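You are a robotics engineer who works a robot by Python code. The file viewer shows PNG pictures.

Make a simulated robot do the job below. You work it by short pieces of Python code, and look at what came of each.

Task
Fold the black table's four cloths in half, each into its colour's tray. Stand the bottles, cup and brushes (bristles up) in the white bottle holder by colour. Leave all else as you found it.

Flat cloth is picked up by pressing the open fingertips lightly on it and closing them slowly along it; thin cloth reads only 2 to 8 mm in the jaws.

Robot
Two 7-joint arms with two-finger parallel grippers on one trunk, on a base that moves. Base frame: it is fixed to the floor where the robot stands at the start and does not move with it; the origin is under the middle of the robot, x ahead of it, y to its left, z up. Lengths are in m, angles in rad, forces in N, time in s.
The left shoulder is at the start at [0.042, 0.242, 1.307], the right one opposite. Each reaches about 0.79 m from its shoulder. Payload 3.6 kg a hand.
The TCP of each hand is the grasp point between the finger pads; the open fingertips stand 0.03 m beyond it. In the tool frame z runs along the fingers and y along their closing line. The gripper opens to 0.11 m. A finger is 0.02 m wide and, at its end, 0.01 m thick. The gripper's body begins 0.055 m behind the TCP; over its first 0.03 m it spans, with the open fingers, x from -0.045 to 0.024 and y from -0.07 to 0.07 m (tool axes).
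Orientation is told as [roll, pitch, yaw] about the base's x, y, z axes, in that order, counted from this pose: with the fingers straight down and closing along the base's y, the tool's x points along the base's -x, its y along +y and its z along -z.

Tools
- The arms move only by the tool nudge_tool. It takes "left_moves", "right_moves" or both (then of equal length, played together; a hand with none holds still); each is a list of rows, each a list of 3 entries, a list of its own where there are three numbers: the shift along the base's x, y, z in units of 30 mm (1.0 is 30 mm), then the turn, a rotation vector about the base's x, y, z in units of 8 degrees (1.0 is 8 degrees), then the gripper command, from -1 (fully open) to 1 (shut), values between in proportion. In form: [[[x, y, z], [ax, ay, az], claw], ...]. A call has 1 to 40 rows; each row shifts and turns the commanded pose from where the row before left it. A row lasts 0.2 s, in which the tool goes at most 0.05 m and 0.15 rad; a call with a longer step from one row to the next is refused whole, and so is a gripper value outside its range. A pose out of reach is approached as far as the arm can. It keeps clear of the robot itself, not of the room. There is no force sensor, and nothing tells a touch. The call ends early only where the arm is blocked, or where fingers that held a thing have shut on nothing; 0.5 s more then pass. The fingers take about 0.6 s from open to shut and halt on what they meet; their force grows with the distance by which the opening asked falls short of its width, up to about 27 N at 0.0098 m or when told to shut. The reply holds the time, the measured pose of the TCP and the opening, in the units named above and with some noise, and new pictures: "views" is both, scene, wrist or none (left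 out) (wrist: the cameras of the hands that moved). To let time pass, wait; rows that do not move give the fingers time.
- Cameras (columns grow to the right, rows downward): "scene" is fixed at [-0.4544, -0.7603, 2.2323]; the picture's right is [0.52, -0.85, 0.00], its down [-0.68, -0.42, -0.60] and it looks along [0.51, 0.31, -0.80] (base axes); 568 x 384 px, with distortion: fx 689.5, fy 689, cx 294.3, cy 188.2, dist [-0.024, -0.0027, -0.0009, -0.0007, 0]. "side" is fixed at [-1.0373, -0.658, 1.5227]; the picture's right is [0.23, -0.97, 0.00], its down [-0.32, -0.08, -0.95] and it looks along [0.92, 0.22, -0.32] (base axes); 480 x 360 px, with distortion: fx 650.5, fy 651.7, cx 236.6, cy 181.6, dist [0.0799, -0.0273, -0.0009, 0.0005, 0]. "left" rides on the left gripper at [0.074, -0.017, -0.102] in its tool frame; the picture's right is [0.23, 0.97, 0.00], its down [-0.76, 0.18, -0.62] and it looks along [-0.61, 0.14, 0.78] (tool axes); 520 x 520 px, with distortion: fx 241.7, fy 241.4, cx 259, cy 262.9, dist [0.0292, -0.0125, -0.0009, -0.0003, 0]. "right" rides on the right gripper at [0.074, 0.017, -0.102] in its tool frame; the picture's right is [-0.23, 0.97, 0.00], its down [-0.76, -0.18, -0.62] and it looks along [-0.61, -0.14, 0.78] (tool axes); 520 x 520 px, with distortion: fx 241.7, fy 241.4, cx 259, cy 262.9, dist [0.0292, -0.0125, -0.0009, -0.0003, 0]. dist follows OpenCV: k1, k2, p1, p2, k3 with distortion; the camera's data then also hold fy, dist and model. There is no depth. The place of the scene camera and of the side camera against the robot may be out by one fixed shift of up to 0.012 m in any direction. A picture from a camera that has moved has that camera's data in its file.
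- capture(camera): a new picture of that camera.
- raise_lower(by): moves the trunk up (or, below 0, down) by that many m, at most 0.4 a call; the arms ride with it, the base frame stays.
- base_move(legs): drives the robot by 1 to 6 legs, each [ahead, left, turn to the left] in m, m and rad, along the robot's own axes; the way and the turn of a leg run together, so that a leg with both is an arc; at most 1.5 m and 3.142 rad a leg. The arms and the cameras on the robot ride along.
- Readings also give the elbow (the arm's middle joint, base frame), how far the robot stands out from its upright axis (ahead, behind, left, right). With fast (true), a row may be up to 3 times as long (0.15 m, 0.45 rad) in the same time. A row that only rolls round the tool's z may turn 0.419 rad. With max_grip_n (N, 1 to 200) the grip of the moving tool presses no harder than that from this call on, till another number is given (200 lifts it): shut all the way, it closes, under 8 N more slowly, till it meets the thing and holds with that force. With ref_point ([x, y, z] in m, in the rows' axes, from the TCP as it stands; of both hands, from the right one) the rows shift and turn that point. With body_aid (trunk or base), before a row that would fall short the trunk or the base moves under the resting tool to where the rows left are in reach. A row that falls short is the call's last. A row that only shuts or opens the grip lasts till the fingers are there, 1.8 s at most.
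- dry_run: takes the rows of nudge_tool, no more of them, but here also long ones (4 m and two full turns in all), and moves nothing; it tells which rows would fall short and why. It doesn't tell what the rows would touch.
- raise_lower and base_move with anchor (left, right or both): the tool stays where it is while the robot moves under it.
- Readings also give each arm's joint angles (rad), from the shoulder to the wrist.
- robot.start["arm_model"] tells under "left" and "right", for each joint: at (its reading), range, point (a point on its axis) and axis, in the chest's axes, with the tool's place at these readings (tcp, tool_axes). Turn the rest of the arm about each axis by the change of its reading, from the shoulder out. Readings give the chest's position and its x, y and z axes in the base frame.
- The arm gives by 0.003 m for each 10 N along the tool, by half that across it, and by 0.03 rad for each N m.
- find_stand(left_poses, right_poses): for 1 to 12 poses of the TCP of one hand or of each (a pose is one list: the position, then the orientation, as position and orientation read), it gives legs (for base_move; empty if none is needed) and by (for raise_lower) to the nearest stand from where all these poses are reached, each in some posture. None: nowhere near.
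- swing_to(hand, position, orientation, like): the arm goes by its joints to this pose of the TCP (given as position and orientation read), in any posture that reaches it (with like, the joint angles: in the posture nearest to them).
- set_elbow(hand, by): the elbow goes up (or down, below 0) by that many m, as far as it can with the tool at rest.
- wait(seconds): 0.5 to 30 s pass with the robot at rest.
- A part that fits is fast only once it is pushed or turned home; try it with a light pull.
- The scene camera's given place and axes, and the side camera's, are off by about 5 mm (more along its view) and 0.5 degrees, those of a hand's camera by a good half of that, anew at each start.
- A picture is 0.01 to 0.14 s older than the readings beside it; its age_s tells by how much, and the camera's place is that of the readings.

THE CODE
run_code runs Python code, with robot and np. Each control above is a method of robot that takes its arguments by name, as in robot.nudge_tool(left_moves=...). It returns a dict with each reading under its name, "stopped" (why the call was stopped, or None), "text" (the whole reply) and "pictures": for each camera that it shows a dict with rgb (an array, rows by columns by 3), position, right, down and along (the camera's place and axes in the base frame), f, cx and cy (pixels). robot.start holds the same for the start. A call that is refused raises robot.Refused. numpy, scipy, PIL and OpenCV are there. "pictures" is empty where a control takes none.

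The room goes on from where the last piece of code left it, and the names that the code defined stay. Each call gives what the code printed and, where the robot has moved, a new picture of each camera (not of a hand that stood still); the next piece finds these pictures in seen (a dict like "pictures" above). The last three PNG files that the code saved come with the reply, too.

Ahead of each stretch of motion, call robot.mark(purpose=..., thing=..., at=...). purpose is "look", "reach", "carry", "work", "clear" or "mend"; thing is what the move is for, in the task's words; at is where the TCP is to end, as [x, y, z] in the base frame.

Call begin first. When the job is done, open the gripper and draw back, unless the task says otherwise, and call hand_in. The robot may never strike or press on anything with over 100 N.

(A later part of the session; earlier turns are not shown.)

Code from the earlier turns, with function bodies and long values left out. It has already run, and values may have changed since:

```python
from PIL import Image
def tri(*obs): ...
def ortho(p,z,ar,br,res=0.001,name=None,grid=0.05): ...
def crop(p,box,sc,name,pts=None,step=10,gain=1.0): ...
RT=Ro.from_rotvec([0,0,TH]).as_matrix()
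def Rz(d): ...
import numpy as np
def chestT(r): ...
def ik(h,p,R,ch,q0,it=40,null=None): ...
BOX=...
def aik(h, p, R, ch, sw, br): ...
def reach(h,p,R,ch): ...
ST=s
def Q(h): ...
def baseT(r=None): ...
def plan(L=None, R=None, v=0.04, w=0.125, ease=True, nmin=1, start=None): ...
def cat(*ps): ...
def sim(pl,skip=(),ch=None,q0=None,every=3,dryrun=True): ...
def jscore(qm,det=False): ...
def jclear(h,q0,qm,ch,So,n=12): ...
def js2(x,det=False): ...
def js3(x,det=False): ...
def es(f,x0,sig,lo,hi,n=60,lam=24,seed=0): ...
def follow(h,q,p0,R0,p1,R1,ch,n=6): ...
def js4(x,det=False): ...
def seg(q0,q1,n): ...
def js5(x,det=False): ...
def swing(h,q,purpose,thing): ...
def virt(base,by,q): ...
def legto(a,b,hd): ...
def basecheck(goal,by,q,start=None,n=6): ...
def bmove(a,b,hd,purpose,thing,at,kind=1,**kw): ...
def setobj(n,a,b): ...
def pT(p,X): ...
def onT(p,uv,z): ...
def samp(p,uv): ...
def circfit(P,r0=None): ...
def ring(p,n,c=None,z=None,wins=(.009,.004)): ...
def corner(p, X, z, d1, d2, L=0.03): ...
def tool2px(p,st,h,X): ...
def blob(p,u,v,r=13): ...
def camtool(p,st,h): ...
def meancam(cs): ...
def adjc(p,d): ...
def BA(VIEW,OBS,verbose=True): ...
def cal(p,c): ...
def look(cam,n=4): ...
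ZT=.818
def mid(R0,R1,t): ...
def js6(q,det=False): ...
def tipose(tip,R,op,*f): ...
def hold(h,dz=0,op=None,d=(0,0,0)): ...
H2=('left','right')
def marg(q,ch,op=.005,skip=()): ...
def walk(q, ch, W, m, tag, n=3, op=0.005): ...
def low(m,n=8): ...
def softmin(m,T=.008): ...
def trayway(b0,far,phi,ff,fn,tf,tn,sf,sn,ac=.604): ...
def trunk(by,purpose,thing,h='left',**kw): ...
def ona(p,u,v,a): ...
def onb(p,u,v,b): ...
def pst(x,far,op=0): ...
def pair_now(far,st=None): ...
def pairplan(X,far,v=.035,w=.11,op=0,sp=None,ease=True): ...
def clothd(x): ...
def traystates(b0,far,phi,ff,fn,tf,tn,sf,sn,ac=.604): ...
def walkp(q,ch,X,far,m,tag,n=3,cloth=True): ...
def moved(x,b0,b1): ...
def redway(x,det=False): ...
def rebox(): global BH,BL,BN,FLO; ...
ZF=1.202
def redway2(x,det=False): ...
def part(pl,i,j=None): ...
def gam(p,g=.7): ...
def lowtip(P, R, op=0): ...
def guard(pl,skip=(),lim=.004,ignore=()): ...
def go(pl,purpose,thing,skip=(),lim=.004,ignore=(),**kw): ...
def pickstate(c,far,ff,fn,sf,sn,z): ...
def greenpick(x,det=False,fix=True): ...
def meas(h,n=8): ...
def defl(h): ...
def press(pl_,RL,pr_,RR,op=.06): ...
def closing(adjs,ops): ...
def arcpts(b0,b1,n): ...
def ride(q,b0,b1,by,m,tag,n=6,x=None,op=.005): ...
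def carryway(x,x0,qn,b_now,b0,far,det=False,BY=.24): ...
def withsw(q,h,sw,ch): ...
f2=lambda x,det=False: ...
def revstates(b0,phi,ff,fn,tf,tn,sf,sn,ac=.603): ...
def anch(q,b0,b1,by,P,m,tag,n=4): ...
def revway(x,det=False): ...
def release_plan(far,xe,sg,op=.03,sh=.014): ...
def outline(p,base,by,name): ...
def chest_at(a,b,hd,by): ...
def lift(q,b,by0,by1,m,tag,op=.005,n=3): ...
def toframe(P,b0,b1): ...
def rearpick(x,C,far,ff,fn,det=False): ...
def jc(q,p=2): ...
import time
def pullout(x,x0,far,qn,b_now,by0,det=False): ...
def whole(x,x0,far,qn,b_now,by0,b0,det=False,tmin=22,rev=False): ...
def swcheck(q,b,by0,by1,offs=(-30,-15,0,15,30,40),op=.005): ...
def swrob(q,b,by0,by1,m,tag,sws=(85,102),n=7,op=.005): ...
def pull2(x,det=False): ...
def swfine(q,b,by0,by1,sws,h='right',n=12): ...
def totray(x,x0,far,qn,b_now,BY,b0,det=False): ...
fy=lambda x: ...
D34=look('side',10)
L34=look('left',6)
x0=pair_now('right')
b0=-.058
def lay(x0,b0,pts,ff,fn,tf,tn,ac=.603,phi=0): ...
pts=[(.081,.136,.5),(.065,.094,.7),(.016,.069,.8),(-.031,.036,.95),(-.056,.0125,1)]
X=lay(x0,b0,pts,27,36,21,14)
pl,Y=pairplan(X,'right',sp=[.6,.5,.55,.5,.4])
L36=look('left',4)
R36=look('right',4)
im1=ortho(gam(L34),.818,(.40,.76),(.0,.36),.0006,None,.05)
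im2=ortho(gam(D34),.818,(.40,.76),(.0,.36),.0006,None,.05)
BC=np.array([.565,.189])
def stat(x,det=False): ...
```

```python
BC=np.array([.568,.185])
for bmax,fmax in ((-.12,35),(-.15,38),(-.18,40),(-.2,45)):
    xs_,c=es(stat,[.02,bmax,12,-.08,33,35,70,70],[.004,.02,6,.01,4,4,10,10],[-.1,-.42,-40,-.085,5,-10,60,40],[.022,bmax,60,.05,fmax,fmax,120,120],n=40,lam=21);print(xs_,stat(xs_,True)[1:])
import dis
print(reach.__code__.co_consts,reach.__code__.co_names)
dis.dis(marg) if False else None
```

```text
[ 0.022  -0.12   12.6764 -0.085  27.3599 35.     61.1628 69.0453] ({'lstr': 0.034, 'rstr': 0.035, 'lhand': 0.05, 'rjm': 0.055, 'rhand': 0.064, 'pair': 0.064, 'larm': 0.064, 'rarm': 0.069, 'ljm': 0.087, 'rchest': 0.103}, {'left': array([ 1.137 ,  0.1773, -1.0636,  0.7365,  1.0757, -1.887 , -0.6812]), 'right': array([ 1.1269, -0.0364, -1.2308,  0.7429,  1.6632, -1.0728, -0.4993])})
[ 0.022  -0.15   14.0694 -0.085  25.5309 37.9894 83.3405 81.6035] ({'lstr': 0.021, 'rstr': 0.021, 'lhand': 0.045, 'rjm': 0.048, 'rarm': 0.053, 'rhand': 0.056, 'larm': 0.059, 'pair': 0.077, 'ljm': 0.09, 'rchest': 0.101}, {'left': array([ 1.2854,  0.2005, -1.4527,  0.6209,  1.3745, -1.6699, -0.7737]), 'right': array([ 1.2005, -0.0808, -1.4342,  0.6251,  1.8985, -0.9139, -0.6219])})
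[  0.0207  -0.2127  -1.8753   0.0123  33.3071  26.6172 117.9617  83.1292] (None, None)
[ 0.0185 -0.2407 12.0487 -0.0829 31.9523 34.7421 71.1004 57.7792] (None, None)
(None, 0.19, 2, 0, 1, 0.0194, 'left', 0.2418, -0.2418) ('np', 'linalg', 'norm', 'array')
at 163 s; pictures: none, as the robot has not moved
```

```python
def blueout(x,det=False):
    ab,bb,hd,ff,fn,sl,sr, ra,rb,rz,rt,rphi,a2,b2,z2,t2,f3,n3=x;m={};far='left';sg=-1;by=-.083;b1=np.array([ab,bb,hd]);ch=chest_at(ab,bb,hd,by)
    x0=pickstate(BC,'left',ff,fn,.086,-.088,ZT+.003);P=pst(x0,'left');q={}
    for h,p,s in zip(H2,P,(sl,sr)):
        q[h]=aik(h,p[0],p[1],ch,np.radians(s),-1)
        if q[h] is None: return (1+reach(h,p[0],p[1],ch),None,None) if det else 1+reach(h,p[0],p[1],ch)
    m.update({'P'+k:v for k,v in marg(q,ch,.076).items()});q0=dict(q)
    X1=x0.copy();X1[2]+=.035;X1[6:8]=sg*3
    X3=x0.copy();X3[:3]=ra,rb,rz;X3[3]+=rphi;X3[6:8]=sg*rt;X3[4:6]=f3,n3
    X2=(X1+X3)/2;X2[:3]=a2,b2,z2;X2[6:8]=sg*t2
    q=walkp(q,ch,[x0,X1,X2,X3],far,m,'A',2,cloth=False)
    swrob(q,b1,by,.2876,m,'S',n=7)
    for j,t in enumerate(np.linspace(0,1,5)):
        y=X3.copy();y[2]+=t*.37;m['Bcl%d'%j]=clothd(y)
    c=-softmin(m,.005)+.005*np.linalg.norm(X3[:3]-x0[:3])+.05*max(0,.91-z2)
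    return (c,low(m,12),[x0,X1,X2,X3],q0,q) if det else c
t0=time.time()
lo=[-.1,-.2,-10,10,10,0,30, .25,-.25,.97,-10,-70,.42,-.1,.88,0,-15,-15];hi=[.022,0,30,38,38,100,100, .44,.2,1.15,50,20,.56,.2,.98,50,45,45]
xb,c=es(blueout,[.022,-.14,12,27,35,60,70, .37,-.12,1.0,12,-15,.5,.08,.905,30,10,10],[.002,.01,3,3,3,10,8, .015,.03,.015,6,10,.01,.02,.006,4,6,6],lo,hi,n=55,lam=21);d=blueout(xb,True);print(time.time()-t0,xb,d)
```

```text
73.92252969741821 [ 0.0175 -0.1148 10.7879 21.7414 36.3062 58.1908 45.537   0.3582 -0.0832  0.9763  0.0787  4.5631  0.4762 -0.0513  0.8969 25.1547  7.8592 16.8695] (np.float64(-0.010117370852469347), {'Arjm': 0.018, 'Srsw': 0.021, 'Prstr': 0.022, 'Ararm': 0.022, 'Bcl0': 0.03, 'Alarm': 0.03, 'Aljm': 0.032, 'Slsw': 0.034, 'Plhand': 0.036, 'Alhand': 0.036, 'Prjm': 0.037, 'Arstr': 0.038}, [array([ 0.568 ,  0.185 ,  0.821 , 90.    , 21.7414, 36.3062,  0.    ,  0.    ,  0.086 , -0.088 ]), array([ 0.568 ,  0.185 ,  0.856 , 90.    , 21.7414, 36.3062, -3.    , -3.    ,  0.086 , -0.088 ]), array([  0.4762,  -0.0513,   0.8969,  92.2816,  14.8003,  26.5879, -25.1547, -25.1547,   0.086 ,  -0.088 ]), array([ 0.3582, -0.0832,  0.9763, 94.5631,  7.8592, 16.8695, -0.0787, -0.0787,  0.086 , -0.088 ])], {'left': array([ 1.1168,  0.2413, -0.9991,  0.7886,  1.1437, -1.8896, -0.7047]), 'right': array([ 1.0325, -0.158 , -0.8521,  0.6312,  1.4156, -1.2057, -0.6173])}, {'left': array([ 1.3432,  0.2951, -1.3538,  2.0459,  2.3614, -2.5485,  1.0312]), 'right': array([ 1.0039,  0.7971, -0.9918,  2.395 ,  1.9817, -2.0141,  0.6232])})
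at 163 s; pictures: none, as the robot has not moved
```

```python
LP=[(.05,.178,.5),(.081,.136,.6),(.065,.094,.7),(.016,.069,.8),(-.031,.036,.95),(-.056,.0125,1)]
def laystates(b0,far,phi,ff,fn,tf,tn,sf,sn,ac=.603):
    sg=1 if far=='right' else -1
    return [np.r_[np.array([ac,b0,ZF+h])+Rz(phi)@[0,sg*off,0],phi,ff,fn,sg*tf*k,sg*tn*k,sf,sn] for off,h,k in LP]
def totray2(x,x0,far,qn,b_now,BY,b0,det=False):
    ab,bb,hd, ma,mb,mz,mphi,k, phi,ff,fn,tf,tn=x;m={}
    b1=np.array([ab,bb,hd]);ride(qn,b_now,b1,BY,m,'C',4,x=x0);y=moved(x0,b_now,b1);ch=chest_at(*b1,BY)
    T=laystates(b0,far,phi,ff,fn,tf,tn,x0[8],x0[9])
    xm=y+(T[0]-y)*k;xm[:4]=ma,mb,mz,mphi
    q=walkp(qn,ch,[y,xm,T[0]],far,m,'D',3);qc=q
    q=walkp(q,ch,[T[0],T[1],T[3],T[5]],far,m,'E',1,cloth=False)
    L=np.linalg.norm(xm[:3]-y[:3])+np.linalg.norm(xm[:3]-T[0][:3])+np.linalg.norm(b1[:2]-b_now[:2])+.003*abs(hd-b_now[2])
    c=-softmin(m)+.015*L+.0002*abs(phi)+.00003*(abs(mphi-y[3])+abs(phi-mphi))
    return (c,low(m,14),y,xm,T,qc,q) if det else c
bB=xb[:3];X3=d[2][3];xtop=X3.copy();xtop[2]+=.37;chT=chest_at(*bB,.287)
qtop={h:aik(h,p[0],p[1],chT,np.radians(94),-1) for h,p in zip(H2,pst(xtop,'left'))};print(qtop)
fy=lambda x:totray2(x,xtop,'left',qtop,bB,.287,-.567)
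xs=np.array([.02,-.36,-28, .43,-.58,1.40,50,.3, 0,27,32,24,18.]);sg_=np.array([.004,.03,6, .02,.03,.01,8,.15, 2,4,4,3,3])
lo=np.array([-.1,-.42,-60, .3,-.8,1.3,0,0, -12,0,5,18,12]);hi=np.array([.022,.02,10, .6,-.2,1.45,90,1, 12,45,55,45,45])
t0=time.time();xtb,c=es(fy,xs,sg_,lo,hi,n=50,lam=21);dtb=totray2(xtb,xtop,'left',qtop,bB,.287,-.567,True);print(time.time()-t0,xtb,c);print(dtb[1]);print(dtb[2:4],dtb[5:]);print(BOX)
```

```text
{'left': array([ 1.5342,  0.3161, -1.6319,  1.9134,  2.1747, -2.0266,  0.5965]), 'right': array([ 1.539 ,  0.8655, -1.6767,  2.2526,  1.8911, -1.4062,  0.3264])}
56.70506548881531 [  0.0219  -0.3999 -11.6731   0.5414  -0.5267   1.3616   0.       0.2681  -0.2112  45.      51.312   45.      19.4822] 0.026802476911892633
{'Elhand': -0.005, 'Crarm': -0.002, 'Elstr': 0.001, 'Drarm': 0.001, 'Dlstr': 0.01, 'Erhand': 0.012, 'Erarm': 0.012, 'Eljm': 0.015, 'Ele': 0.015, 'Epair': 0.017, 'Dljm': 0.02, 'Dcloth': 0.021, 'Dpair': 0.022, 'Ccol': 0.033}
(array([ 0.349 , -0.5008,  1.3463, 72.102 ,  7.8592, 16.8695, -0.0787, -0.0787,  0.086 , -0.088 ]), array([ 0.5414, -0.5267,  1.3616,  0.    , 17.8161, 26.103 , -6.0895, -2.669 ,  0.086 , -0.088 ])) ({'left': array([ 1.3536, -0.2699, -1.2952,  0.531 ,  0.8608, -1.0361, -1.5023]), 'right': array([ 1.591 ,  0.6059, -1.8658,  2.0485,  0.9455, -1.5119,  1.8949])}, {'left': array([ 1.0404,  0.1657, -1.5255,  0.8601,  0.2525, -0.3965, -0.9048]), 'right': array([ 1.2128,  0.1297, -1.9848,  1.5683,  0.7221, -1.6655,  2.0537])})
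{'table': ((0.15, -0.718, 0.785), (0.76, 0.342, 0.8165)), 'shelf': ((0.452, -0.718, 1.176), (0.76, 0.342, 1.201)), 'back': ((0.758, -2, 0), (2, 2, 3)), 'lwall': ((-2, 0.342, 0), (2, 2, 3)), 'cab': ((-1.2, -2, 0), (0.03, -0.78, 2.2)), 'handle': ((-0.1, -0.79, 1.09), (-0.075, -0.738, 1.27)), 'holder': ((0.413, -0.675, 0.8), (0.557, -0.286, 0.857)), 'tfred': ((0.461, 0.079, 1.19), (0.466, 0.311, 1.235)), 'tlred': ((0.461, 0.306, 1.19), (0.75, 0.311, 1.235)), 'trred': ((0.461, 0.079, 1.19), (0.75, 0.084, 1.235)), 'tbred': ((0.744, 0.079, 1.19), (0.75, 0.311, 1.235)), 'tfyellow': ((0.461, -0.17400000000000002, 1.19), (0.466, 0.058, 1.235)), 'tlyellow': ((0.461, 0.053, 1.19), (0.75, 0.058, 1.235)), 'tryellow': ((0.461, -0.17400000000000002, 1.19), (0.75, -0.169, 1.235)), 'tbyellow': ((0.744, -0.17400000000000002, 1.19), (0.75, 0.058, 1.235)), 'tfgreen': ((0.461, -0.43, 1.19), (0.466, -0.198, 1.235)), 'tlgreen': ((0.461, -0.203, 1.19), (0.75, -0.198, 1.235)), 'trgreen': ((0.461, -0.43, 1.19), (0.75, -0.425, 1.235)), 'tbgreen': ((0.744, -0.43, 1.19), (0.75, -0.198, 1.235)), 'tfblue': ((0.461, -0.6829999999999999, 1.19), (0.466, -0.45099999999999996, 1.235)), 'tlblue': ((0.461, -0.45599999999999996, 1.19), (0.75, -0.45099999999999996, 1.235)), 'trblue': ((0.461, -0.6829999999999999, 1.19), (0.75, -0.6779999999999999, 1.235)), 'tbblue': ((0.744, -0.6829999999999999, 1.19), (0.75, -0.45099999999999996, 1.235)), 'brA0': ((0.52, -0.68, 1.13), (0.76, -0.64, 1.18)), 'brB0': ((0.64, -0.68, 1.05), (0.76, -0.64, 1.18)), 'brA1': ((0.52, 0.26499999999999996, 1.13), (0.76, 0.305, 1.18)), 'brB1': ((0.64, 0.26499999999999996, 1.05), (0.76, 0.305, 1.18))}
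at 163 s; pictures: none, as the robot has not moved
```

```python
def fy(x,det=False):
    q=withsw(qtop,'right',x[13],chT)
    if q['right'] is None: return 1.
    return totray2(x[:13],xtop,'left',q,bB,.287,-.567,det)
xs=np.array([.02,-.38,-25, .43,-.58,1.40,50,.3, 0,27,32,24,18.,40]);sg_=np.array([.004,.03,6, .02,.03,.01,8,.15, 2,4,4,3,3,10])
lo=np.array([-.1,-.42,-60, .3,-.8,1.3,0,0, -12,0,5,18,12,-10]);hi=np.array([.022,.02,10, .6,-.2,1.45,90,1, 12,45,55,45,45,120])
t0=time.time();xtb,c=es(fy,xs,sg_,lo,hi,n=60,lam=21);dtb=fy(xtb,True);print(time.time()-t0,xtb,c);print(dtb[1]);print(dtb[2:4],dtb[5:])
```

```text
60.9318208694458 [  0.022   -0.42   -10.4422   0.4635  -0.5069   1.3754  61.0383   0.2194  -0.343   39.582   41.0133  42.4804  20.7248  41.2125] 0.02301729682120763
{'Elhand': 0.001, 'Crarm': 0.001, 'Elstr': 0.002, 'Dlstr': 0.008, 'Drarm': 0.012, 'Drjm': 0.018, 'Eljm': 0.019, 'Epair': 0.019, 'Erhand': 0.021, 'Dljm': 0.023, 'Crjm': 0.023, 'Ele': 0.024, 'Dpair': 0.026, 'Ccol': 0.028}
(array([ 0.3511, -0.5139,  1.3463, 73.3329,  7.8592, 16.8695, -0.0787, -0.0787,  0.086 , -0.088 ]), array([ 0.4635, -0.5069,  1.3754, 61.0383, 14.8197, 22.167 , -4.7219, -2.3351,  0.086 , -0.088 ])) ({'left': array([ 1.3981, -0.2484, -1.338 ,  0.5154,  1.0867, -1.0591, -1.6401]), 'right': array([ 0.5351, -0.0389, -0.4479,  1.9596,  0.6731, -2.2603,  0.9664])}, {'left': array([ 1.1194,  0.1926, -1.6325,  0.8551,  0.6975, -0.3267, -1.2904]), 'right': array([ 0.468 , -0.0761, -0.9109,  1.4712,  0.1627, -1.7664,  1.1355])})
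at 163 s; pictures: none, as the robot has not moved
```

```python
def laystat(x,det=False):
    ab,bb,hd,BY,ff,fn,tf,tn,sl,sr=x;m={};ch=chest_at(ab,bb,hd,BY)
    T=laystates(-.567,'left',0,ff,fn,tf,tn,.086,-.088);q={}
    for h,p,s in zip(H2,pst(T[0],'left'),(sl,sr)):
        q[h]=aik(h,p[0],p[1],ch,np.radians(s),-1)
        if q[h] is None: return (1+reach(h,p[0],p[1],ch),) if det else 1+reach(h,p[0],p[1],ch)
    q0=dict(q);m.update({'P'+k:v for k,v in marg(q,ch).items()})
    q=walkp(q,ch,[T[0],T[1],T[3],T[5]],'left',m,'E',1,cloth=False);c=-softmin(m)
    return (c,low(m,10),q0,q) if det else c
for x0_ in ([.02,-.40,-27,.25,30,30,30,22,80,80],[.02,-.41,-35,.25,30,30,30,22,80,50]):
    xs_,c=es(laystat,x0_,[.002,.015,5,.02,4,4,4,4,10,10],[-.1,-.42,-60,.1,0,5,15,10,0,0],[.022,.02,10,.33,45,50,45,45,120,120],n=45,lam=21);print(xs_,laystat(xs_,True))
```

```text
[  0.022   -0.3787 -34.6599   0.1721  28.3976  32.8485  21.7832  10.0343  95.1867  56.6218] (np.float64(-0.016924166835522787), {'Elhand': 0.027, 'Erhand': 0.028, 'Erjm': 0.029, 'Elstr': 0.035, 'Erarm': 0.039, 'Plstr': 0.05, 'Prarm': 0.051, 'Epair': 0.051, 'Ppair': 0.053, 'Plhand': 0.053}, {'left': array([ 1.7751,  0.2595, -1.6633,  0.868 ,  1.8004, -1.5812, -1.3807]), 'right': array([ 1.4335,  0.0007, -1.0906,  1.381 ,  1.5312, -1.9299,  1.1881])}, {'left': array([ 1.5255,  0.7537, -1.7702,  1.4761,  1.3354, -1.0715, -1.1944]), 'right': array([ 1.1575, -0.2055, -1.3618,  1.3069,  1.0981, -1.7353,  1.298 ])})
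[  0.022   -0.3791 -34.5884   0.1816  29.0586  33.0337  19.932   10.1006  75.3592  57.2955] (np.float64(-0.016877923760020903), {'Erhand': 0.028, 'Elhand': 0.028, 'Erjm': 0.03, 'Elstr': 0.034, 'Erarm': 0.038, 'Ppair': 0.049, 'Prarm': 0.05, 'Epair': 0.05, 'Plstr': 0.051, 'Plhand': 0.055}, {'left': array([ 1.6124,  0.2426, -1.311 ,  0.8738,  1.5486, -1.7634, -1.3544]), 'right': array([ 1.4133,  0.0078, -1.1005,  1.3941,  1.5072, -1.9114,  1.1854])}, {'left': array([ 1.2345,  0.7279, -1.3436,  1.4577,  1.2355, -1.3135, -1.2596]), 'right': array([ 1.1388, -0.2039, -1.3713,  1.2991,  1.0694, -1.7121,  1.2904])})
at 163 s; pictures: none, as the robot has not moved
```

```python
def totray3(x,x0,far,qn,b_now,BY,b0,det=False):
    ab,bb,hd, na,nz, ma,mb,mz,mphi,k, phi,ff,fn,tf,tn=x;m={};ch0=chest_at(*b_now,BY)
    T=laystates(b0,far,phi,ff,fn,tf,tn,x0[8],x0[9])
    xm=x0+(T[0]-x0)*k;xm[:4]=ma,mb,mz,mphi
    xn=x0+(xm-x0)*.35;xn[0]=na;xn[2]=nz
    q=walkp(qn,ch0,[x0,xn,xm],far,m,'A',3);qa=q
    b1=np.array([ab,bb,hd]);ride(q,b_now,b1,BY,m,'C',4,x=xm);y=moved(xm,b_now,b1);ch=chest_at(*b1,BY)
    q=walkp(q,ch,[y,T[0]],far,m,'D',3);qc=q
    q=walkp(q,ch,[T[0],T[1],T[3],T[5]],far,m,'E',1,cloth=False)
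    L=np.linalg.norm(xm[:3]-xn[:3])+np.linalg.norm(x0[:3]-xn[:3])+np.linalg.norm(y[:3]-T[0][:3])+np.linalg.norm(b1[:2]-b_now[:2])+.003*abs(hd-b_now[2])
    c=-softmin(m)+.01*L+.0002*abs(phi)+.00003*(abs(mphi-x0[3])+abs(phi-y[3]))
    return (c,low(m,14),xn,xm,y,T,qa,qc,q) if det else c
def fy(x,det=False):
    BY=x[15];xt_=X3.copy();xt_[2]+=BY+.083;c2=chest_at(*bB,BY)
    q={h:aik(h,p[0],p[1],c2,np.radians(s),-1) for h,p,s in zip(H2,pst(xt_,'left'),(92,x[16]))}
    if any(v is None for v in q.values()): return 1.
    return totray3(x[:15],xt_,'left',q,bB,BY,-.567,det)
xs=np.array([.02,-.379,-34, .37,1.36, .52,-.1,1.40,55,.7, 0,28,33,22,12, .22,88]);sg_=np.array([.003,.015,4, .015,.015, .02,.03,.01,8,.15, 2,4,4,3,3, .02,1])
lo=np.array([-.1,-.42,-60, .3,1.25, .3,-.4,1.3,0,0, -12,0,5,16,10, .12,86]);hi=np.array([.022,.02,10, .5,1.45, .65,.2,1.45,95,1, 12,45,55,45,45, .33,92])
t0=time.time();xtb,c=es(fy,xs,sg_,lo,hi,n=55,lam=21);dtb=fy(xtb,True);print(time.time()-t0,xtb,c);print(dtb[1]);print(dtb[2:5],dtb[6:])
```

```text
73.71729612350464 [  0.0216  -0.3357 -39.9124   0.4461   1.3782   0.5097   0.095    1.389   33.5303   0.5324  -0.2537  30.4848  35.8869  22.7154  10.6558   0.2226  88.1671] -0.00040143646892154897
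{'Ccol': 0.023, 'Elhand': 0.023, 'Erhand': 0.026, 'Erjm': 0.029, 'Elstr': 0.029, 'Alarm': 0.031, 'Acloth': 0.036, 'Dcloth': 0.042, 'Erarm': 0.043, 'Arjm': 0.046, 'Dpair': 0.047, 'Drarm': 0.047, 'Crarm': 0.049, 'Ccloth': 0.049}
(array([ 0.4461, -0.0208,  1.3782, 73.2016, 12.0753, 20.4132, -2.1804, -1.0569,  0.086 , -0.088 ]), array([ 0.5097,  0.095 ,  1.389 , 33.5303, 19.9051, 26.9944, -6.0837, -2.8734,  0.086 , -0.088 ]), array([  0.4957,  -0.5838,   1.389 , -17.17  ,  19.9051,  26.9944,  -6.0837,  -2.8734,   0.086 ,  -0.088 ])) ({'left': array([ 1.3353,  0.2881, -0.9139,  1.2686,  1.6556, -2.2564, -1.2154]), 'right': array([ 1.8372,  0.0789, -1.6755,  1.7011,  1.832 , -1.6052,  1.7436])}, {'left': array([ 1.3819,  0.2129, -0.9218,  0.8832,  1.1659, -1.8336, -1.3601]), 'right': array([ 1.6158,  0.0696, -1.5447,  1.332 ,  1.5489, -1.3403,  1.0081])}, {'left': array([ 0.8872,  0.6483, -0.914 ,  1.4181,  0.9761, -1.3696, -1.317 ]), 'right': array([ 1.3409, -0.2065, -1.771 ,  1.2125,  1.1251, -1.2552,  1.2871])})
at 163 s; pictures: none, as the robot has not moved
```

```python
b_now=baseT();qn={h:Q(h) for h in H2}
def bluein(x,det=False):
    ab,bb,hd,ff,fn, ia,ib,iz,it,iphi,isp,if_,in_,ja,jb,jz,jt, ra,rb,rz,rt,rphi,a2,b2,z2,t2,f3,n3=x
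    m={};far='left';sg=-1;by=-.083;b1=np.array([ab,bb,hd]);ch=chest_at(ab,bb,hd,by)
    x0=pickstate(BC,'left',ff,fn,.086,-.088,ZT+.003);xp=x0.copy();xp[2]=ZT+.04
    xi=x0.copy();xi[:3]=ia,ib,iz;xi[3]+=iphi;xi[4:6]=if_,in_;xi[6:8]=sg*it;xi[8]+=isp;xi[9]-=isp
    xj=(xi+xp)/2;xj[:3]=ja,jb,jz;xj[6:8]=sg*jt
    q={}
    for h,p in zip(H2,pst(xi,far)):
        q[h]=aik(h,p[0],p[1],ch,np.radians(93),-1)
        if q[h] is None: return (1+reach(h,p[0],p[1],ch),None,None) if det else 1+reach(h,p[0],p[1],ch)
    qi=dict(q);m.update({'I'+k:v for k,v in marg(q,ch,.07).items()})
    swrob(q,b1,by,.287,m,'I',sws=(78,105),n=6,op=.03)
    q=walk(q,ch,[pst(xj,far),pst(xp,far),pst(x0,far)],m,'J',2,.076);q0=dict(q)
    X1=x0.copy();X1[2]+=.035;X1[6:8]=sg*3
    X3=x0.copy();X3[:3]=ra,rb,rz;X3[3]+=rphi;X3[6:8]=sg*rt;X3[4:6]=f3,n3
    X2=(X1+X3)/2;X2[:3]=a2,b2,z2;X2[6:8]=sg*t2
    q=walkp(q,ch,[x0,X1,X2,X3],far,m,'A',2,cloth=False)
    swrob(q,b1,by,.22,m,'S',sws=(90,),n=6)
    for j,t in enumerate(np.linspace(0,1,4)):
        y=X3.copy();y[2]+=t*.3;m['Bcl%d'%j]=clothd(y)
    c=-softmin(m,.005)+.005*np.linalg.norm(X3[:3]-x0[:3])+.005*np.linalg.norm(xi[:3]-x0[:3])+.05*max(0,.91-z2)
    return (c,low(m,14),[xi,xj,xp],[x0,X1,X2,X3],qi,q0,q) if det else c
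lo=[-.1,-.2,-10,10,10, .2,-.35,.93,-10,-60,0,-20,-20,.35,-.2,.87,0, .25,-.25,.97,-10,-70,.42,-.15,.88,0,-15,-15];hi=[.022,0,30,38,38, .44,.1,1.1,60,30,.15,45,45,.56,.2,1,50, .44,.2,1.15,50,20,.56,.2,.98,50,45,45]
xs=[.02,-.125,11,23,36, .35,-.14,.97,10,3,.04,8,15,.48,-.04,.895,22, .358,-.09,.976,3,4,.476,-.05,.897,25,8,17]
sg_=[.002,.008,2,2,2, .012,.02,.012,5,6,.02,5,5,.012,.02,.006,4, .01,.015,.006,4,5,.01,.015,.004,3,4,4]
t0=time.time();xb2,c=es(bluein,xs,sg_,lo,hi,n=45,lam=21);d=bluein(xb2,True);print(time.time()-t0,xb2,d)
```

```text
93.83747839927673 [  0.0155  -0.0946   9.1172  36.5482  36.6701   0.3348  -0.1635   0.9332  -7.9594   5.3435   0.0475  10.0552 -18.4042   0.5072  -0.1015   0.8765  33.5986
   0.3373  -0.0749   0.9747   0.2205  11.0533   0.4902  -0.0941   0.9021  37.4612  14.4357  13.0659] (np.float64(-0.008820463869498061), {'Arjm': 0.02, 'Irsw': 0.023, 'Srsw': 0.025, 'Irjm': 0.026, 'Jrstr': 0.026, 'Alarm': 0.026, 'Bcl0': 0.028, 'Ararm': 0.029, 'Irarm': 0.03, 'Apair': 0.031, 'Jpair': 0.031, 'Jrjm': 0.033, 'Irhand': 0.033, 'Jlarm': 0.034}, [array([  0.3348,  -0.1635,   0.9332,  95.3435,  10.0552, -18.4042,   7.9594,   7.9594,   0.1335,  -0.1355]), array([  0.5072,  -0.1015,   0.8765,  92.6718,  23.3017,   9.133 , -33.5986, -33.5986,   0.1098,  -0.1118]), array([ 0.568 ,  0.185 ,  0.858 , 90.    , 36.5482, 36.6701,  0.    ,  0.    ,  0.086 , -0.088 ])], [array([ 0.568 ,  0.185 ,  0.821 , 90.    , 36.5482, 36.6701,  0.    ,  0.    ,  0.086 , -0.088 ]), array([ 0.568 ,  0.185 ,  0.856 , 90.    , 36.5482, 36.6701, -3.    , -3.    ,  0.086 , -0.088 ]), array([  0.4902,  -0.0941,   0.9021,  95.5266,  25.492 ,  24.868 , -37.4612, -37.4612,   0.086 ,  -0.088 ]), array([  0.3373,  -0.0749,   0.9747, 101.0533,  14.4357,  13.0659,  -0.2205,  -0.2205,   0.086 ,  -0.088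 ])], {'left': array([ 1.4491,  0.1603, -1.6099,  1.9043,  2.2424, -2.1497,  0.8581]), 'right': array([ 1.4448,  0.899 , -1.6534,  2.3415,  2.2368, -2.2814,  0.7712])}, {'left': array([ 1.2977,  0.1918, -1.6663,  0.7568,  1.4407, -1.834 , -0.4149]), 'right': array([ 1.0828, -0.0916, -1.0817,  0.6686,  1.6212, -1.1334, -0.6274])}, {'left': array([ 1.5552,  0.2309, -1.5914,  2.0679,  2.3652, -2.3039,  1.1544]), 'right': array([ 1.2842,  0.8235, -1.2951,  2.3809,  1.9796, -1.8405,  0.4819])})
at 163 s; pictures: none, as the robot has not moved
```

```python
lo[7]=.972;xs=xb2.copy();xs[7]=.975;xs[5]=.345;xs[6]=-.15;xs[12]=0
hi[3]=34;hi[4]=36;xs[3]=32;xs[4]=36
sg_=[.002,.006,1.5,2,1, .012,.02,.005,5,6,.015,5,5,.01,.02,.005,4, .008,.012,.004,3,4,.008,.015,.003,3,3,3]
t0=time.time();xb3,c=es(bluein,xs,sg_,lo,hi,n=45,lam=21);d=bluein(xb3,True);print(time.time()-t0,xb3,d)
```

```text
93.97779250144958 [  0.0099  -0.0877   9.4467  34.      34.5078   0.3145  -0.1489   0.9726 -10.      11.2731   0.0516  11.5585 -16.2619   0.5161  -0.0961   0.872   38.6663
   0.3281  -0.0355   0.9737  -2.8362  10.0189   0.4684  -0.1103   0.9059  34.886   21.9822  27.9614] (np.float64(-0.008802447563036173), {'Irjm': 0.021, 'Ararm': 0.024, 'Jrstr': 0.024, 'Arjm': 0.024, 'Alarm': 0.025, 'Bcl0': 0.027, 'Irarm': 0.028, 'Srsw': 0.029, 'Jrarm': 0.029, 'Jrjm': 0.03, 'Jlstr': 0.03, 'Jlarm': 0.031, 'Slsw': 0.033, 'Irsw': 0.033}, [array([  0.3145,  -0.1489,   0.9726, 101.2731,  11.5585, -16.2619,  10.    ,  10.    ,   0.1376,  -0.1396]), array([  0.5161,  -0.0961,   0.872 ,  95.6366,  22.7793,   9.1229, -38.6663, -38.6663,   0.1118,  -0.1138]), array([ 0.568 ,  0.185 ,  0.858 , 90.    , 34.    , 34.5078,  0.    ,  0.    ,  0.086 , -0.088 ])], [array([ 0.568 ,  0.185 ,  0.821 , 90.    , 34.    , 34.5078,  0.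    ,  0.    ,  0.086 , -0.088 ]), array([ 0.568 ,  0.185 ,  0.856 , 90.    , 34.    , 34.5078, -3.    , -3.    ,  0.086 , -0.088 ]), array([  0.4684,  -0.1103,   0.9059,  95.0095,  27.9911,  31.2346, -34.886 , -34.886 ,   0.086 ,  -0.088 ]), array([  0.3281,  -0.0355,   0.9737, 100.0189,  21.9822,  27.9614,   2.8362,   2.8362,   0.086 ,  -0.088 ])], {'left': array([ 1.5688,  0.1842, -1.6093,  2.0055,  2.4015, -2.1108,  1.0046]), 'right': array([ 1.5888,  0.9089, -1.6544,  2.3734,  2.3854, -2.2757,  0.68  ])}, {'left': array([ 1.3184,  0.1604, -1.6948,  0.702 ,  1.4861, -1.7769, -0.4697]), 'right': array([ 1.1048, -0.0873, -1.1001,  0.6512,  1.6278, -1.1594, -0.6068])}, {'left': array([ 1.6486,  0.2398, -1.7064,  2.0309,  2.4588, -2.2893,  1.07  ]), 'right': array([ 1.1541,  0.8891, -1.2214,  2.3523,  1.8822, -1.5175,  0.2481])})
at 163 s; pictures: none, as the robot has not moved
```

```python
print(ST['text'][:120]);b_now=baseT();qn={h:Q(h) for h in H2};BYn=chestT(ST)[0][2]-1.309
bB=xb3[:3].copy();xi,xj,xp=d[2]
xh=xi.copy();xh[2]+=BYn+.083;Ph=toframe(pst(xh,'left'),bB,b_now);print(Ph)
rp=release_plan('right',[],1);print({h:[(np.round(p,3),o) for p,R,o in X] for h,X in rp.items()})
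guard(rp,lim=0)
qr=dict(qn)
for h in H2:
    for P,Rr,o in rp[h]: qr[h],e=ik(h,P,Rr,chestT(ST),qr[h])
P0=[rp[h][-1][:2] for h in H2]
def retreat(x,det=False):
    m={};Pm=[(np.array(x[4*i:4*i+3]),mid(P0[i][1],Ph[i][1],x[4*i+3])) for i in range(2)]
    q=walk(qr,chestT(ST),[Pm,[p[:2] for p in Ph]],m,'A',4,.05);ride(q,b_now,bB,BYn,m,'B',4,op=.05)
    L=sum(np.linalg.norm(Pm[i][0]-P0[i][0])+np.linalg.norm(Pm[i][0]-Ph[i][0]) for i in range(2))
    c=-softmin(m)+.05*L
    return (c,low(m,10),Pm,q) if det else c
xs=np.r_[(P0[0][0]+Ph[0][0])/2+[0,0,.04],.4,(P0[1][0]+Ph[1][0])/2+[0,0,.04],.5]
xr5,c=es(retreat,xs,[.02,.02,.015,.1]*2,[.2,-.4,1.3,.1]*2,[.7,.2,1.5,.9]*2,n=20,lam=18);dr=retreat(xr5,True);print(xr5,dr[1],dr[3])
```

```text
time: 163.0
left_position: [0.5089, -0.0004, 1.2383]
left_orientation: [0.293, -0.606, 0.061]
left_opening: 0.0023
left_
[(array([ 0.2502, -0.0803,  1.3705]), array([[-0.5493,  0.7956, -0.2555],
       [ 0.812 ,  0.5804,  0.0616],
       [ 0.1973, -0.1736, -0.9648]]), 0), (array([ 0.405 , -0.2926,  1.3699]), array([[ 0.6051, -0.7956,  0.0304],
       [-0.7469, -0.5804, -0.3245],
       [ 0.2758,  0.1736, -0.9454]]), 0)]
{'left': [(array([ 0.495, -0.12 ,  1.241]), 0.015), (array([ 0.495, -0.121,  1.243]), 0.03), (array([ 0.495, -0.124,  1.244]), 0.03), (array([ 0.494, -0.129,  1.25 ]), 0.03), (array([ 0.492, -0.134,  1.262]), 0.03), (array([ 0.487, -0.137,  1.279]), 0.03), (array([ 0.482, -0.139,  1.296]), 0.03), (array([ 0.479, -0.139,  1.305]), 0.03)], 'right': [(array([ 0.674, -0.124,  1.242]), 0.015), (array([ 0.674, -0.125,  1.244]), 0.03), (array([ 0.674, -0.127,  1.246]), 0.03), (array([ 0.673, -0.132,  1.251]), 0.03), (array([ 0.671, -0.138,  1.263]), 0.03), (array([ 0.667, -0.141,  1.28 ]), 0.03), (array([ 0.661, -0.142,  1.297]), 0.03), (array([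 0.658, -0.143,  1.306]), 0.03)]}
N 8 [('r:tryellow', (0.01, 3)), ('l:tfyellow', (0.0116, 0)), ('l:tryellow', (0.0124, 4)), ('l:jm', (0.0199, 3)), ('r:tlgreen', (0.0214, 0)), ('l:tfgreen', (0.0337, 0))] {'left': [1.25, -0.16, -1.68, 1.37, 1.06, -1.56, 1.48], 'right': [1.22, 0.72, -1.44, 1.45, 1.21, -1.18, -1.26]}
[ 0.2728 -0.0819  1.367   0.585   0.5025 -0.2313  1.3645  0.5547] {'Arjm': 0.044, 'Brjm': 0.044, 'Blarm': 0.05, 'Bpair': 0.055, 'Apair': 0.055, 'Bcol': 0.056, 'Aljm': 0.057, 'Arhand': 0.06, 'Alhand': 0.068, 'Bljm': 0.071} {'left': array([ 1.5211,  0.1953, -1.6538,  1.8828,  2.3898, -2.0565,  0.8382]), 'right': array([ 1.6214,  0.8541, -1.7941,  2.2214,  2.317 , -2.1333,  0.4721])}
at 163 s; pictures: none, as the robot has not moved
```

```python
PmL=(np.array([.385,-.112,1.362]),mid(P0[0][1],Ph[0][1],.42),.05);PmR=(np.array([.545,-.205,1.372]),mid(P0[1][1],Ph[1][1],.42),.05)
rp=release_plan('right',[],1)
rp5=part(rp,0,6)
st={h:rp5[h][-1] for h in H2}
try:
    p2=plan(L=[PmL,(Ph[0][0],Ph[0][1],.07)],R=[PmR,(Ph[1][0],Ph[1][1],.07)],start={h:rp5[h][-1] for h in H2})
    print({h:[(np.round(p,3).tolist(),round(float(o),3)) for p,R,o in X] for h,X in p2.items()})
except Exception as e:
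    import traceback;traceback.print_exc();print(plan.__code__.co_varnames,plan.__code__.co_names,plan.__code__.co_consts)
```

```text
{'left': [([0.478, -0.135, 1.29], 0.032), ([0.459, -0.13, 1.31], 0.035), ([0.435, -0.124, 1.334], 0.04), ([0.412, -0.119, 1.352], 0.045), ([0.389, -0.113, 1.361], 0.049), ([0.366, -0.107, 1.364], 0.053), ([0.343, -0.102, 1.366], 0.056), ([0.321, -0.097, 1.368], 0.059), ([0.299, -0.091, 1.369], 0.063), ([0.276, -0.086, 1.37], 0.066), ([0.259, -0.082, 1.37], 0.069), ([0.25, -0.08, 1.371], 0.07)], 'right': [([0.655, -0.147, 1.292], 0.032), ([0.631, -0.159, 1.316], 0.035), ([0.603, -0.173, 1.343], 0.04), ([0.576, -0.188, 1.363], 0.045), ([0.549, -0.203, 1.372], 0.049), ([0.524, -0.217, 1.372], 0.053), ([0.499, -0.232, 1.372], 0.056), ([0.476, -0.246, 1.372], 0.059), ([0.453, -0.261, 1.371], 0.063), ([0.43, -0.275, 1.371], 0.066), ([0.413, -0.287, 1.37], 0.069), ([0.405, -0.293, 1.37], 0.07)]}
at 163 s; pictures: none, as the robot has not moved
```

```python
full=cat(rp5,p2);ok=guard(full,lim=.004);sim(full,every=3,dryrun=True)
if ok:
    r=go(part(full,0,11),'clear','yellow cloth')
    L37=look('left',6);R37=look('right',6)
    im1=ortho(gam(L37,.9),1.205,(.44,.77),(-.19,.08),.0005,None,.05);im2=ortho(gam(R37,.9),1.205,(.44,.77),(-.19,.08),.0005,None,.05)
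    Image.fromarray(np.hstack([im1,im2])).save('a.png')
```

```text
N 18 [('r:tryellow', (0.01, 3)), ('l:tfyellow', (0.0116, 0)), ('l:tryellow', (0.0124, 4)), ('l:jm', (0.0199, 3)), ('r:tlgreen', (0.0214, 0)), ('r:jm', (0.0292, 17))] {'left': [1.52, 0.2, -1.66, 1.88, 2.39, -2.05, 0.84], 'right': [1.64, 0.85, -1.82, 2.22, 2.31, -2.11, 0.46]}
 0 |l e0.000 jm0.21 rc0.53 sw104 tfyellow/18 0.012 Rb#t/12 0.334 ch0.09 |r e0.000 jm0.99 rc0.53 sw 85 tryellow/49 0.020 Rb#t/24 0.309 ch0.19 pair 0.076
 3 |l e0.000 jm0.20 rc0.53 sw104 tryellow/16 0.013 Rb#t/12 0.332 ch0.09 |r e0.000 jm1.02 rc0.52 sw 85 tryellow/28 0.010 Rb#t/24 0.306 ch0.20 pair 0.076
 6 |l e0.000 jm0.25 rc0.51 sw100 tryellow/12 0.026 Rb#t/12 0.367 ch0.10 |r e0.000 jm1.07 rc0.49 sw 85 tryellow/24 0.022 Rb#t/24 0.333 ch0.21 pair 0.075
 9 |l e0.000 jm0.41 rc0.45 sw 92 tfyellow/11 0.094 bb#t/12 0.421 ch0.14 |r e0.000 jm0.69 rc0.41 sw 86 tlgreen/24 0.091 Rb#t/24 0.387 ch0.23 pair 0.068
12 |l e0.000 jm0.52 rc0.42 sw 91 tfyellow/24 0.137 bb#t/11 0.439 ch0.13 |r e0.000 jm0.48 rc0.37 sw 92 tfgreen/24 0.105 Rb#t/25 0.412 ch0.23 pair 0.057
15 |l e0.000 jm0.58 rc0.41 sw 94 lwall/4 0.145 bb#t/11 0.465 ch0.11 |r e0.000 jm0.34 rc0.33 sw 98 tfgreen/11 0.101 Rb#t/12 0.419 ch0.17 pair 0.061
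17 |l e0.000 jm0.47 rc0.40 sw 96 lwall/4 0.141 bb#t/24 0.474 ch0.09 |r e0.000 jm0.29 rc0.32 sw 99 tfgreen/11 0.100 bb#t/11 0.416 ch0.15 pair 0.065
N 18 {'left': array([ 1.52,  0.2 , -1.66,  1.88,  2.39, -2.05,  0.84]), 'right': array([ 1.64,  0.85, -1.82,  2.22,  2.31, -2.11,  0.46])}
DRY: every row is in reach
N 11 [('r:tryellow', (0.01, 3)), ('l:tfyellow', (0.0116, 0)), ('l:tryellow', (0.0124, 4)), ('l:jm', (0.0199, 3)), ('r:tlgreen', (0.0214, 0)), ('l:tfgreen', (0.0337, 0))] {'left': [1.42, 0.05, -1.58, 1.7, 1.69, -1.78, 1.17], 'right': [1.41, 0.82, -1.52, 1.9, 1.69, -1.9, -0.43]}
t 166.3 stopped None base [ 0.021 -0.262 34.285] chest z 1.594 pitch 0.1
  left [ 0.3884 -0.1128  1.3617] dcmd [-0.4  0.1  0.3] 0.003 op 0.0488 q [ 1.44  0.05 -1.59  1.7   1.7  -1.76  1.17] sw 92 tfyellow 24 0.114
  right [ 0.5482 -0.2021  1.3724] dcmd [-1.1  0.4  0.6] 0.006 op 0.0495 q [ 1.44  0.82 -1.55  1.91  1.7  -1.89 -0.42] sw 89 tlgreen 24 0.105
at 166 s; pictures: scene, right, left, side, a.png
```

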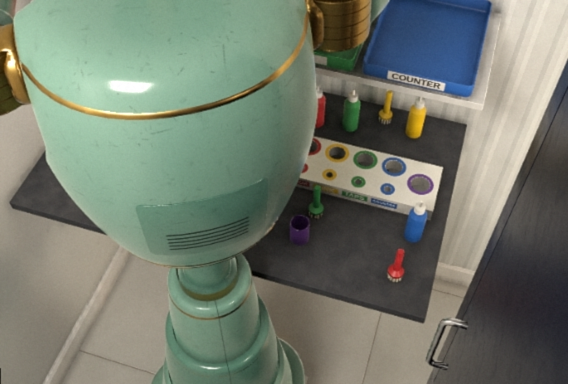

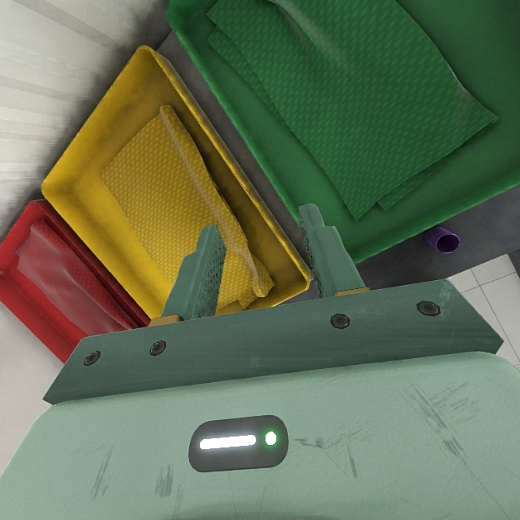

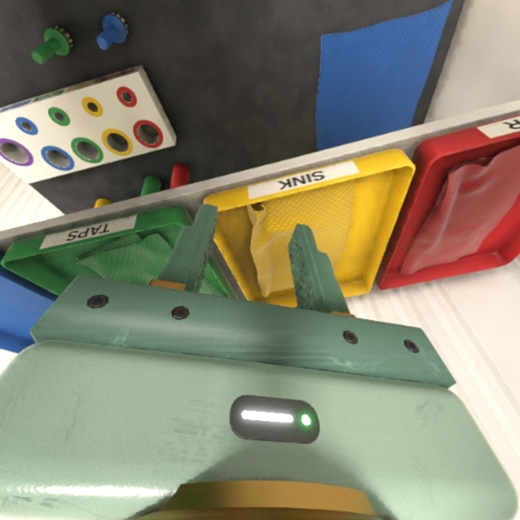

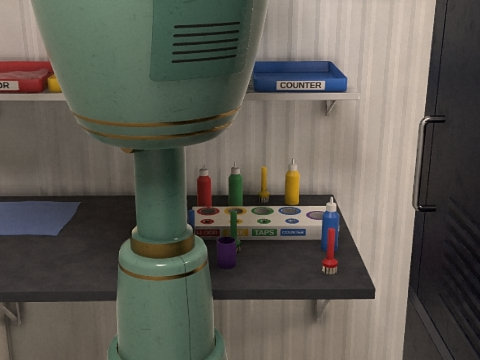

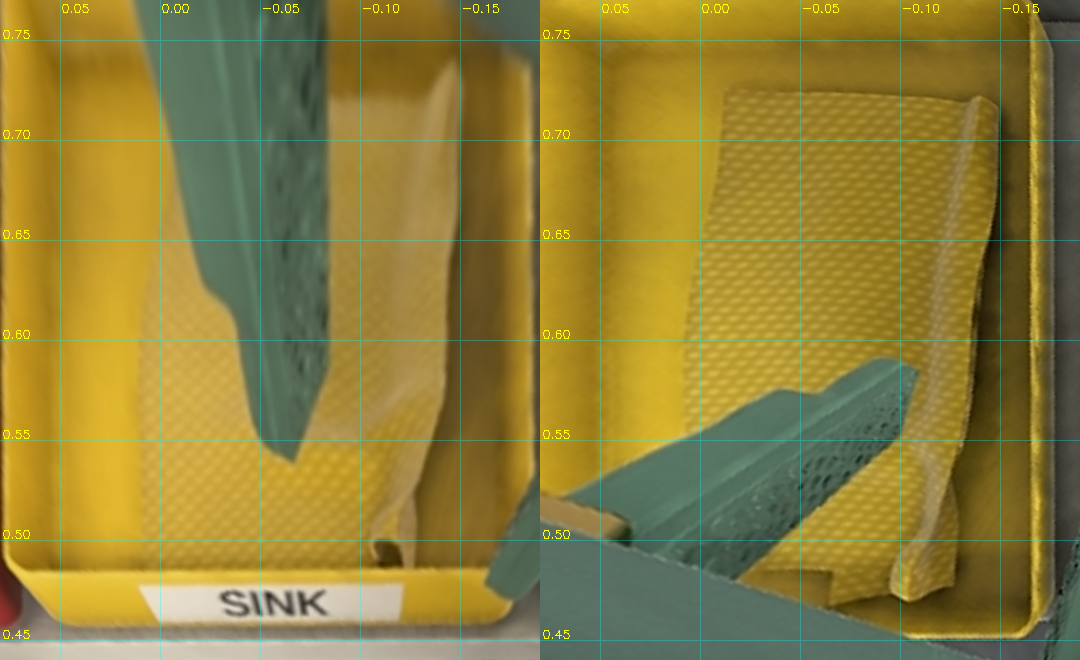

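```python
L37=look('left',10);R37=look('right',10)
crop(gam(R37,.9),(190,210,310,330),8,'a.png',step=10)
crop(gam(L37,.9),(225,165,365,305),7,'b.png',step=10)
crop(gam(R37,.9),(90,90,230,230),7,'c.png',step=10)
print(pT(R37,[.485,.008,1.205]),pT(R37,[.467,-.066,1.204]))
```

```text
[[200.6161 319.0623]] [[244.4518 308.4055]]
at 166 s; pictures: a.png, b.png, c.png
```

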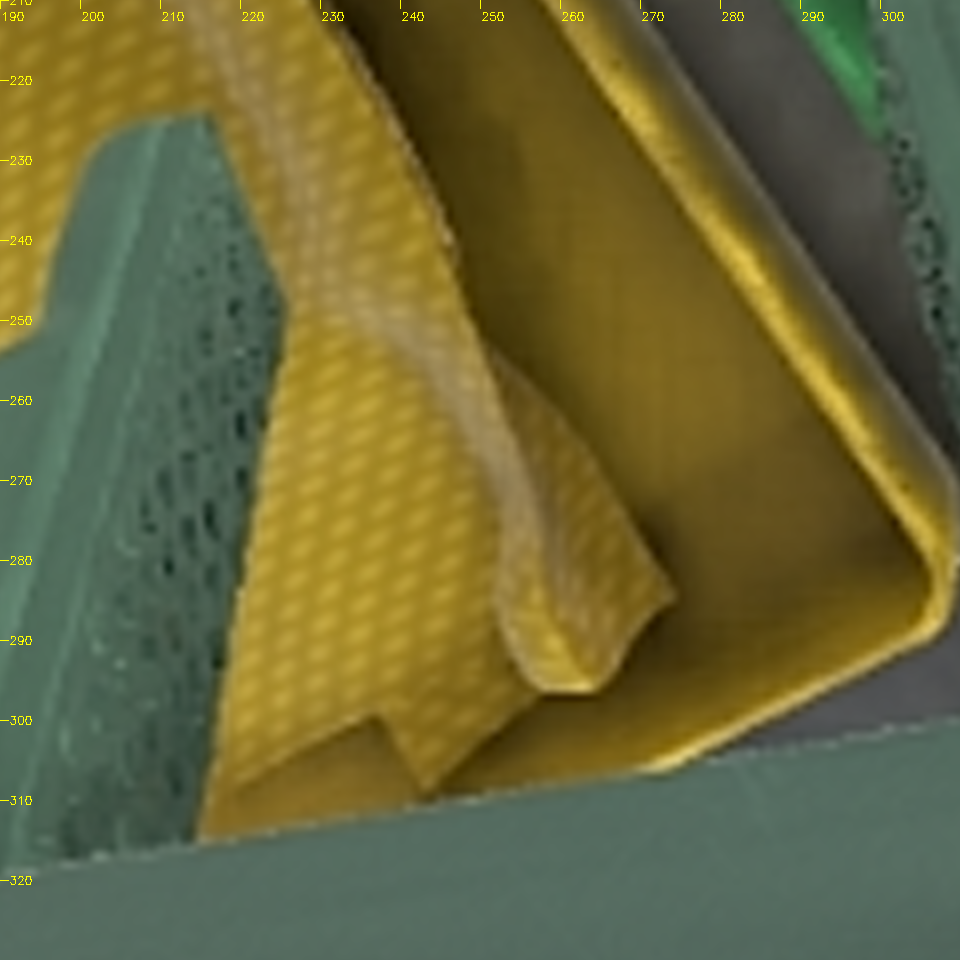

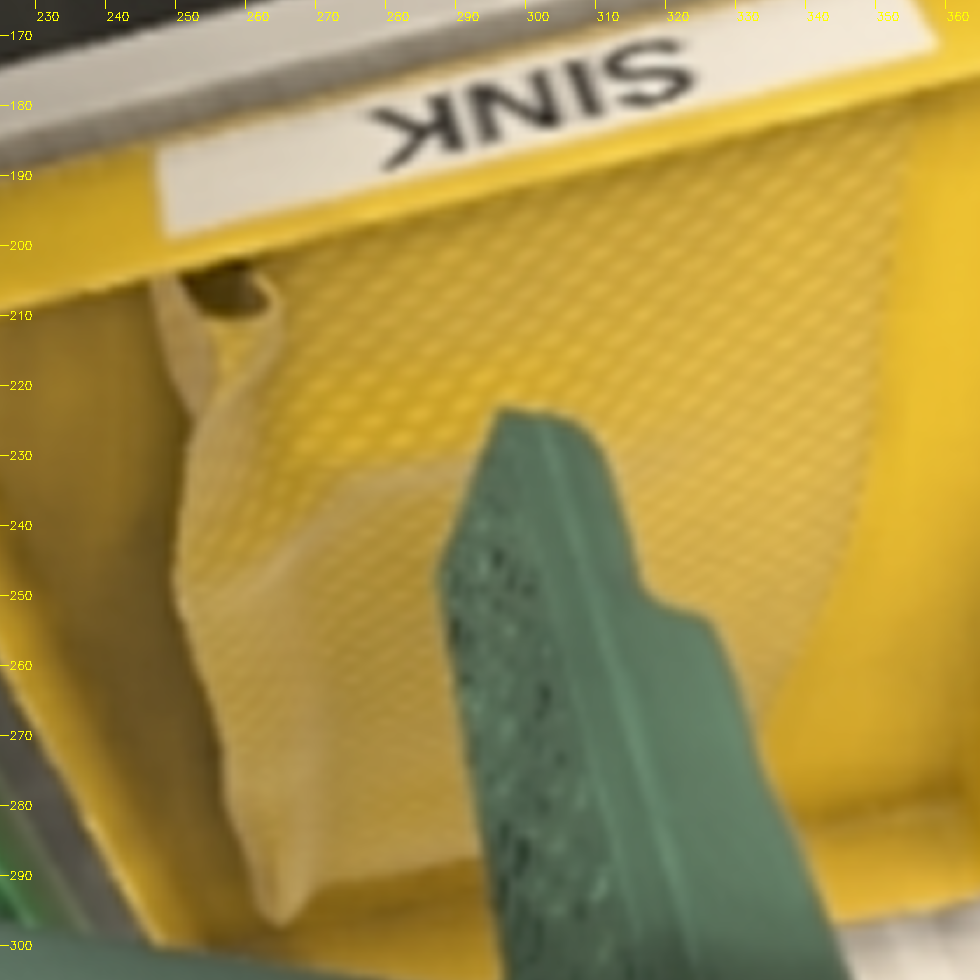

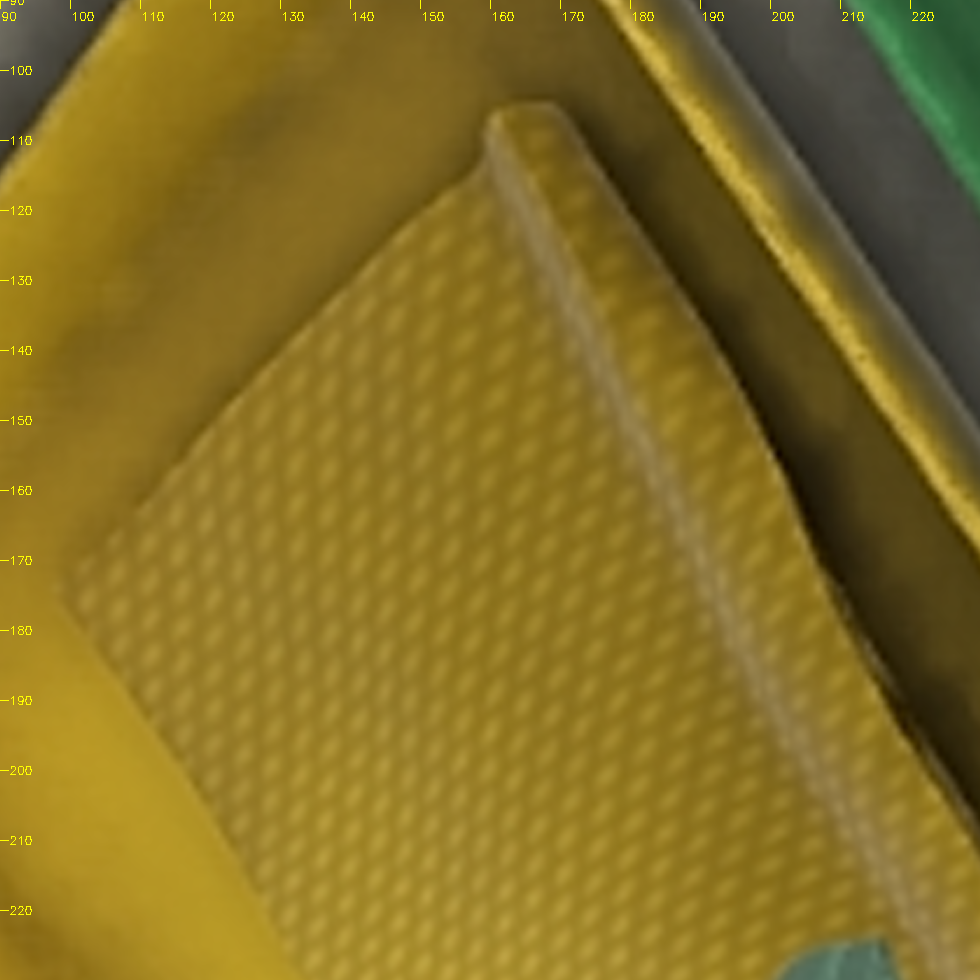

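```python
for nm,uv,z in (('v7',(243.5,308.7),1.204),('notch',(237.3,299.3),1.205),('low edge',(256,298.3),1.204),('v5',(274.3,285),1.204),('up edge',(218,309),1.205),('rim1',(273,305.5),1.235),('rim2',(290,296.5),1.235),('rim3',(303,290.5),1.235),('rim1o',(274,306.7),1.235),('rimside',(290,256),1.235),('farU',(99,176),1.204),('farfold',(168,105),1.21),('v5b',(251,254),1.204)):
    print(nm,np.round(onT(R37,uv,z),4))
X,e=tri((R37,260,296.5),(L37,257,210.5));print('tent',RT.T@X,e)
X,e=tri((R37,162,105.5),(L37,265,297));print('farcrest',RT.T@X,e)
for nm,uv,z in (('Lrim',(260,202),1.238),('Lrim2',(340,181.5),1.238),('Lupedge',(354,182),1.207),('Lupedge2',(349,225),1.207)):
    print(nm,np.round(onT(L37,uv,z),4))
print(RT.T@R37['position'],RT.T@L37['position'])
ortho(gam(R37,.9),1.204,(.44,.56),(-.17,.0),.0002,'a.png',.02);ortho(gam(R37,.9),1.235,(.44,.56),(-.19,-.02),.0002,'b.png',.02)
```

```text
v7 [[ 0.4673 -0.0644  1.204 ]]
notch [[ 0.4843 -0.0663  1.205 ]]
low edge [[ 0.4723 -0.091   1.204 ]]
v5 [[ 0.4767 -0.1254  1.204 ]]
up edge [[ 0.4856 -0.0295  1.205 ]]
rim1 [[ 0.4643 -0.1217  1.235 ]]
rim2 [[ 0.4649 -0.147   1.235 ]]
rim3 [[ 0.4644 -0.1646  1.235 ]]
rim1o [[ 0.4623 -0.1218  1.235 ]]
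rimside [[ 0.5077 -0.1751  1.235 ]]
farU [[ 0.724  -0.0111  1.204 ]]
farfold [[ 0.7146 -0.1495  1.21  ]]
v5b [[ 0.5285 -0.1241  1.204 ]]
tent [ 0.4796 -0.1125  1.2281] [0.0017, 0.0017]
farcrest [ 0.7159 -0.145   1.2163] [0.0009, 0.0009]
Lrim [[ 0.4587 -0.1077  1.238 ]]
Lrim2 [[ 0.4568 -0.0227  1.238 ]]
Lupedge [[0.4887 0.0061 1.207 ]]
Lupedge2 [[0.565  0.0087 1.207 ]]
[ 0.5686 -0.2507  1.4875] [ 0.2847 -0.0995  1.4417]
at 166 s; pictures: a.png, b.png
```

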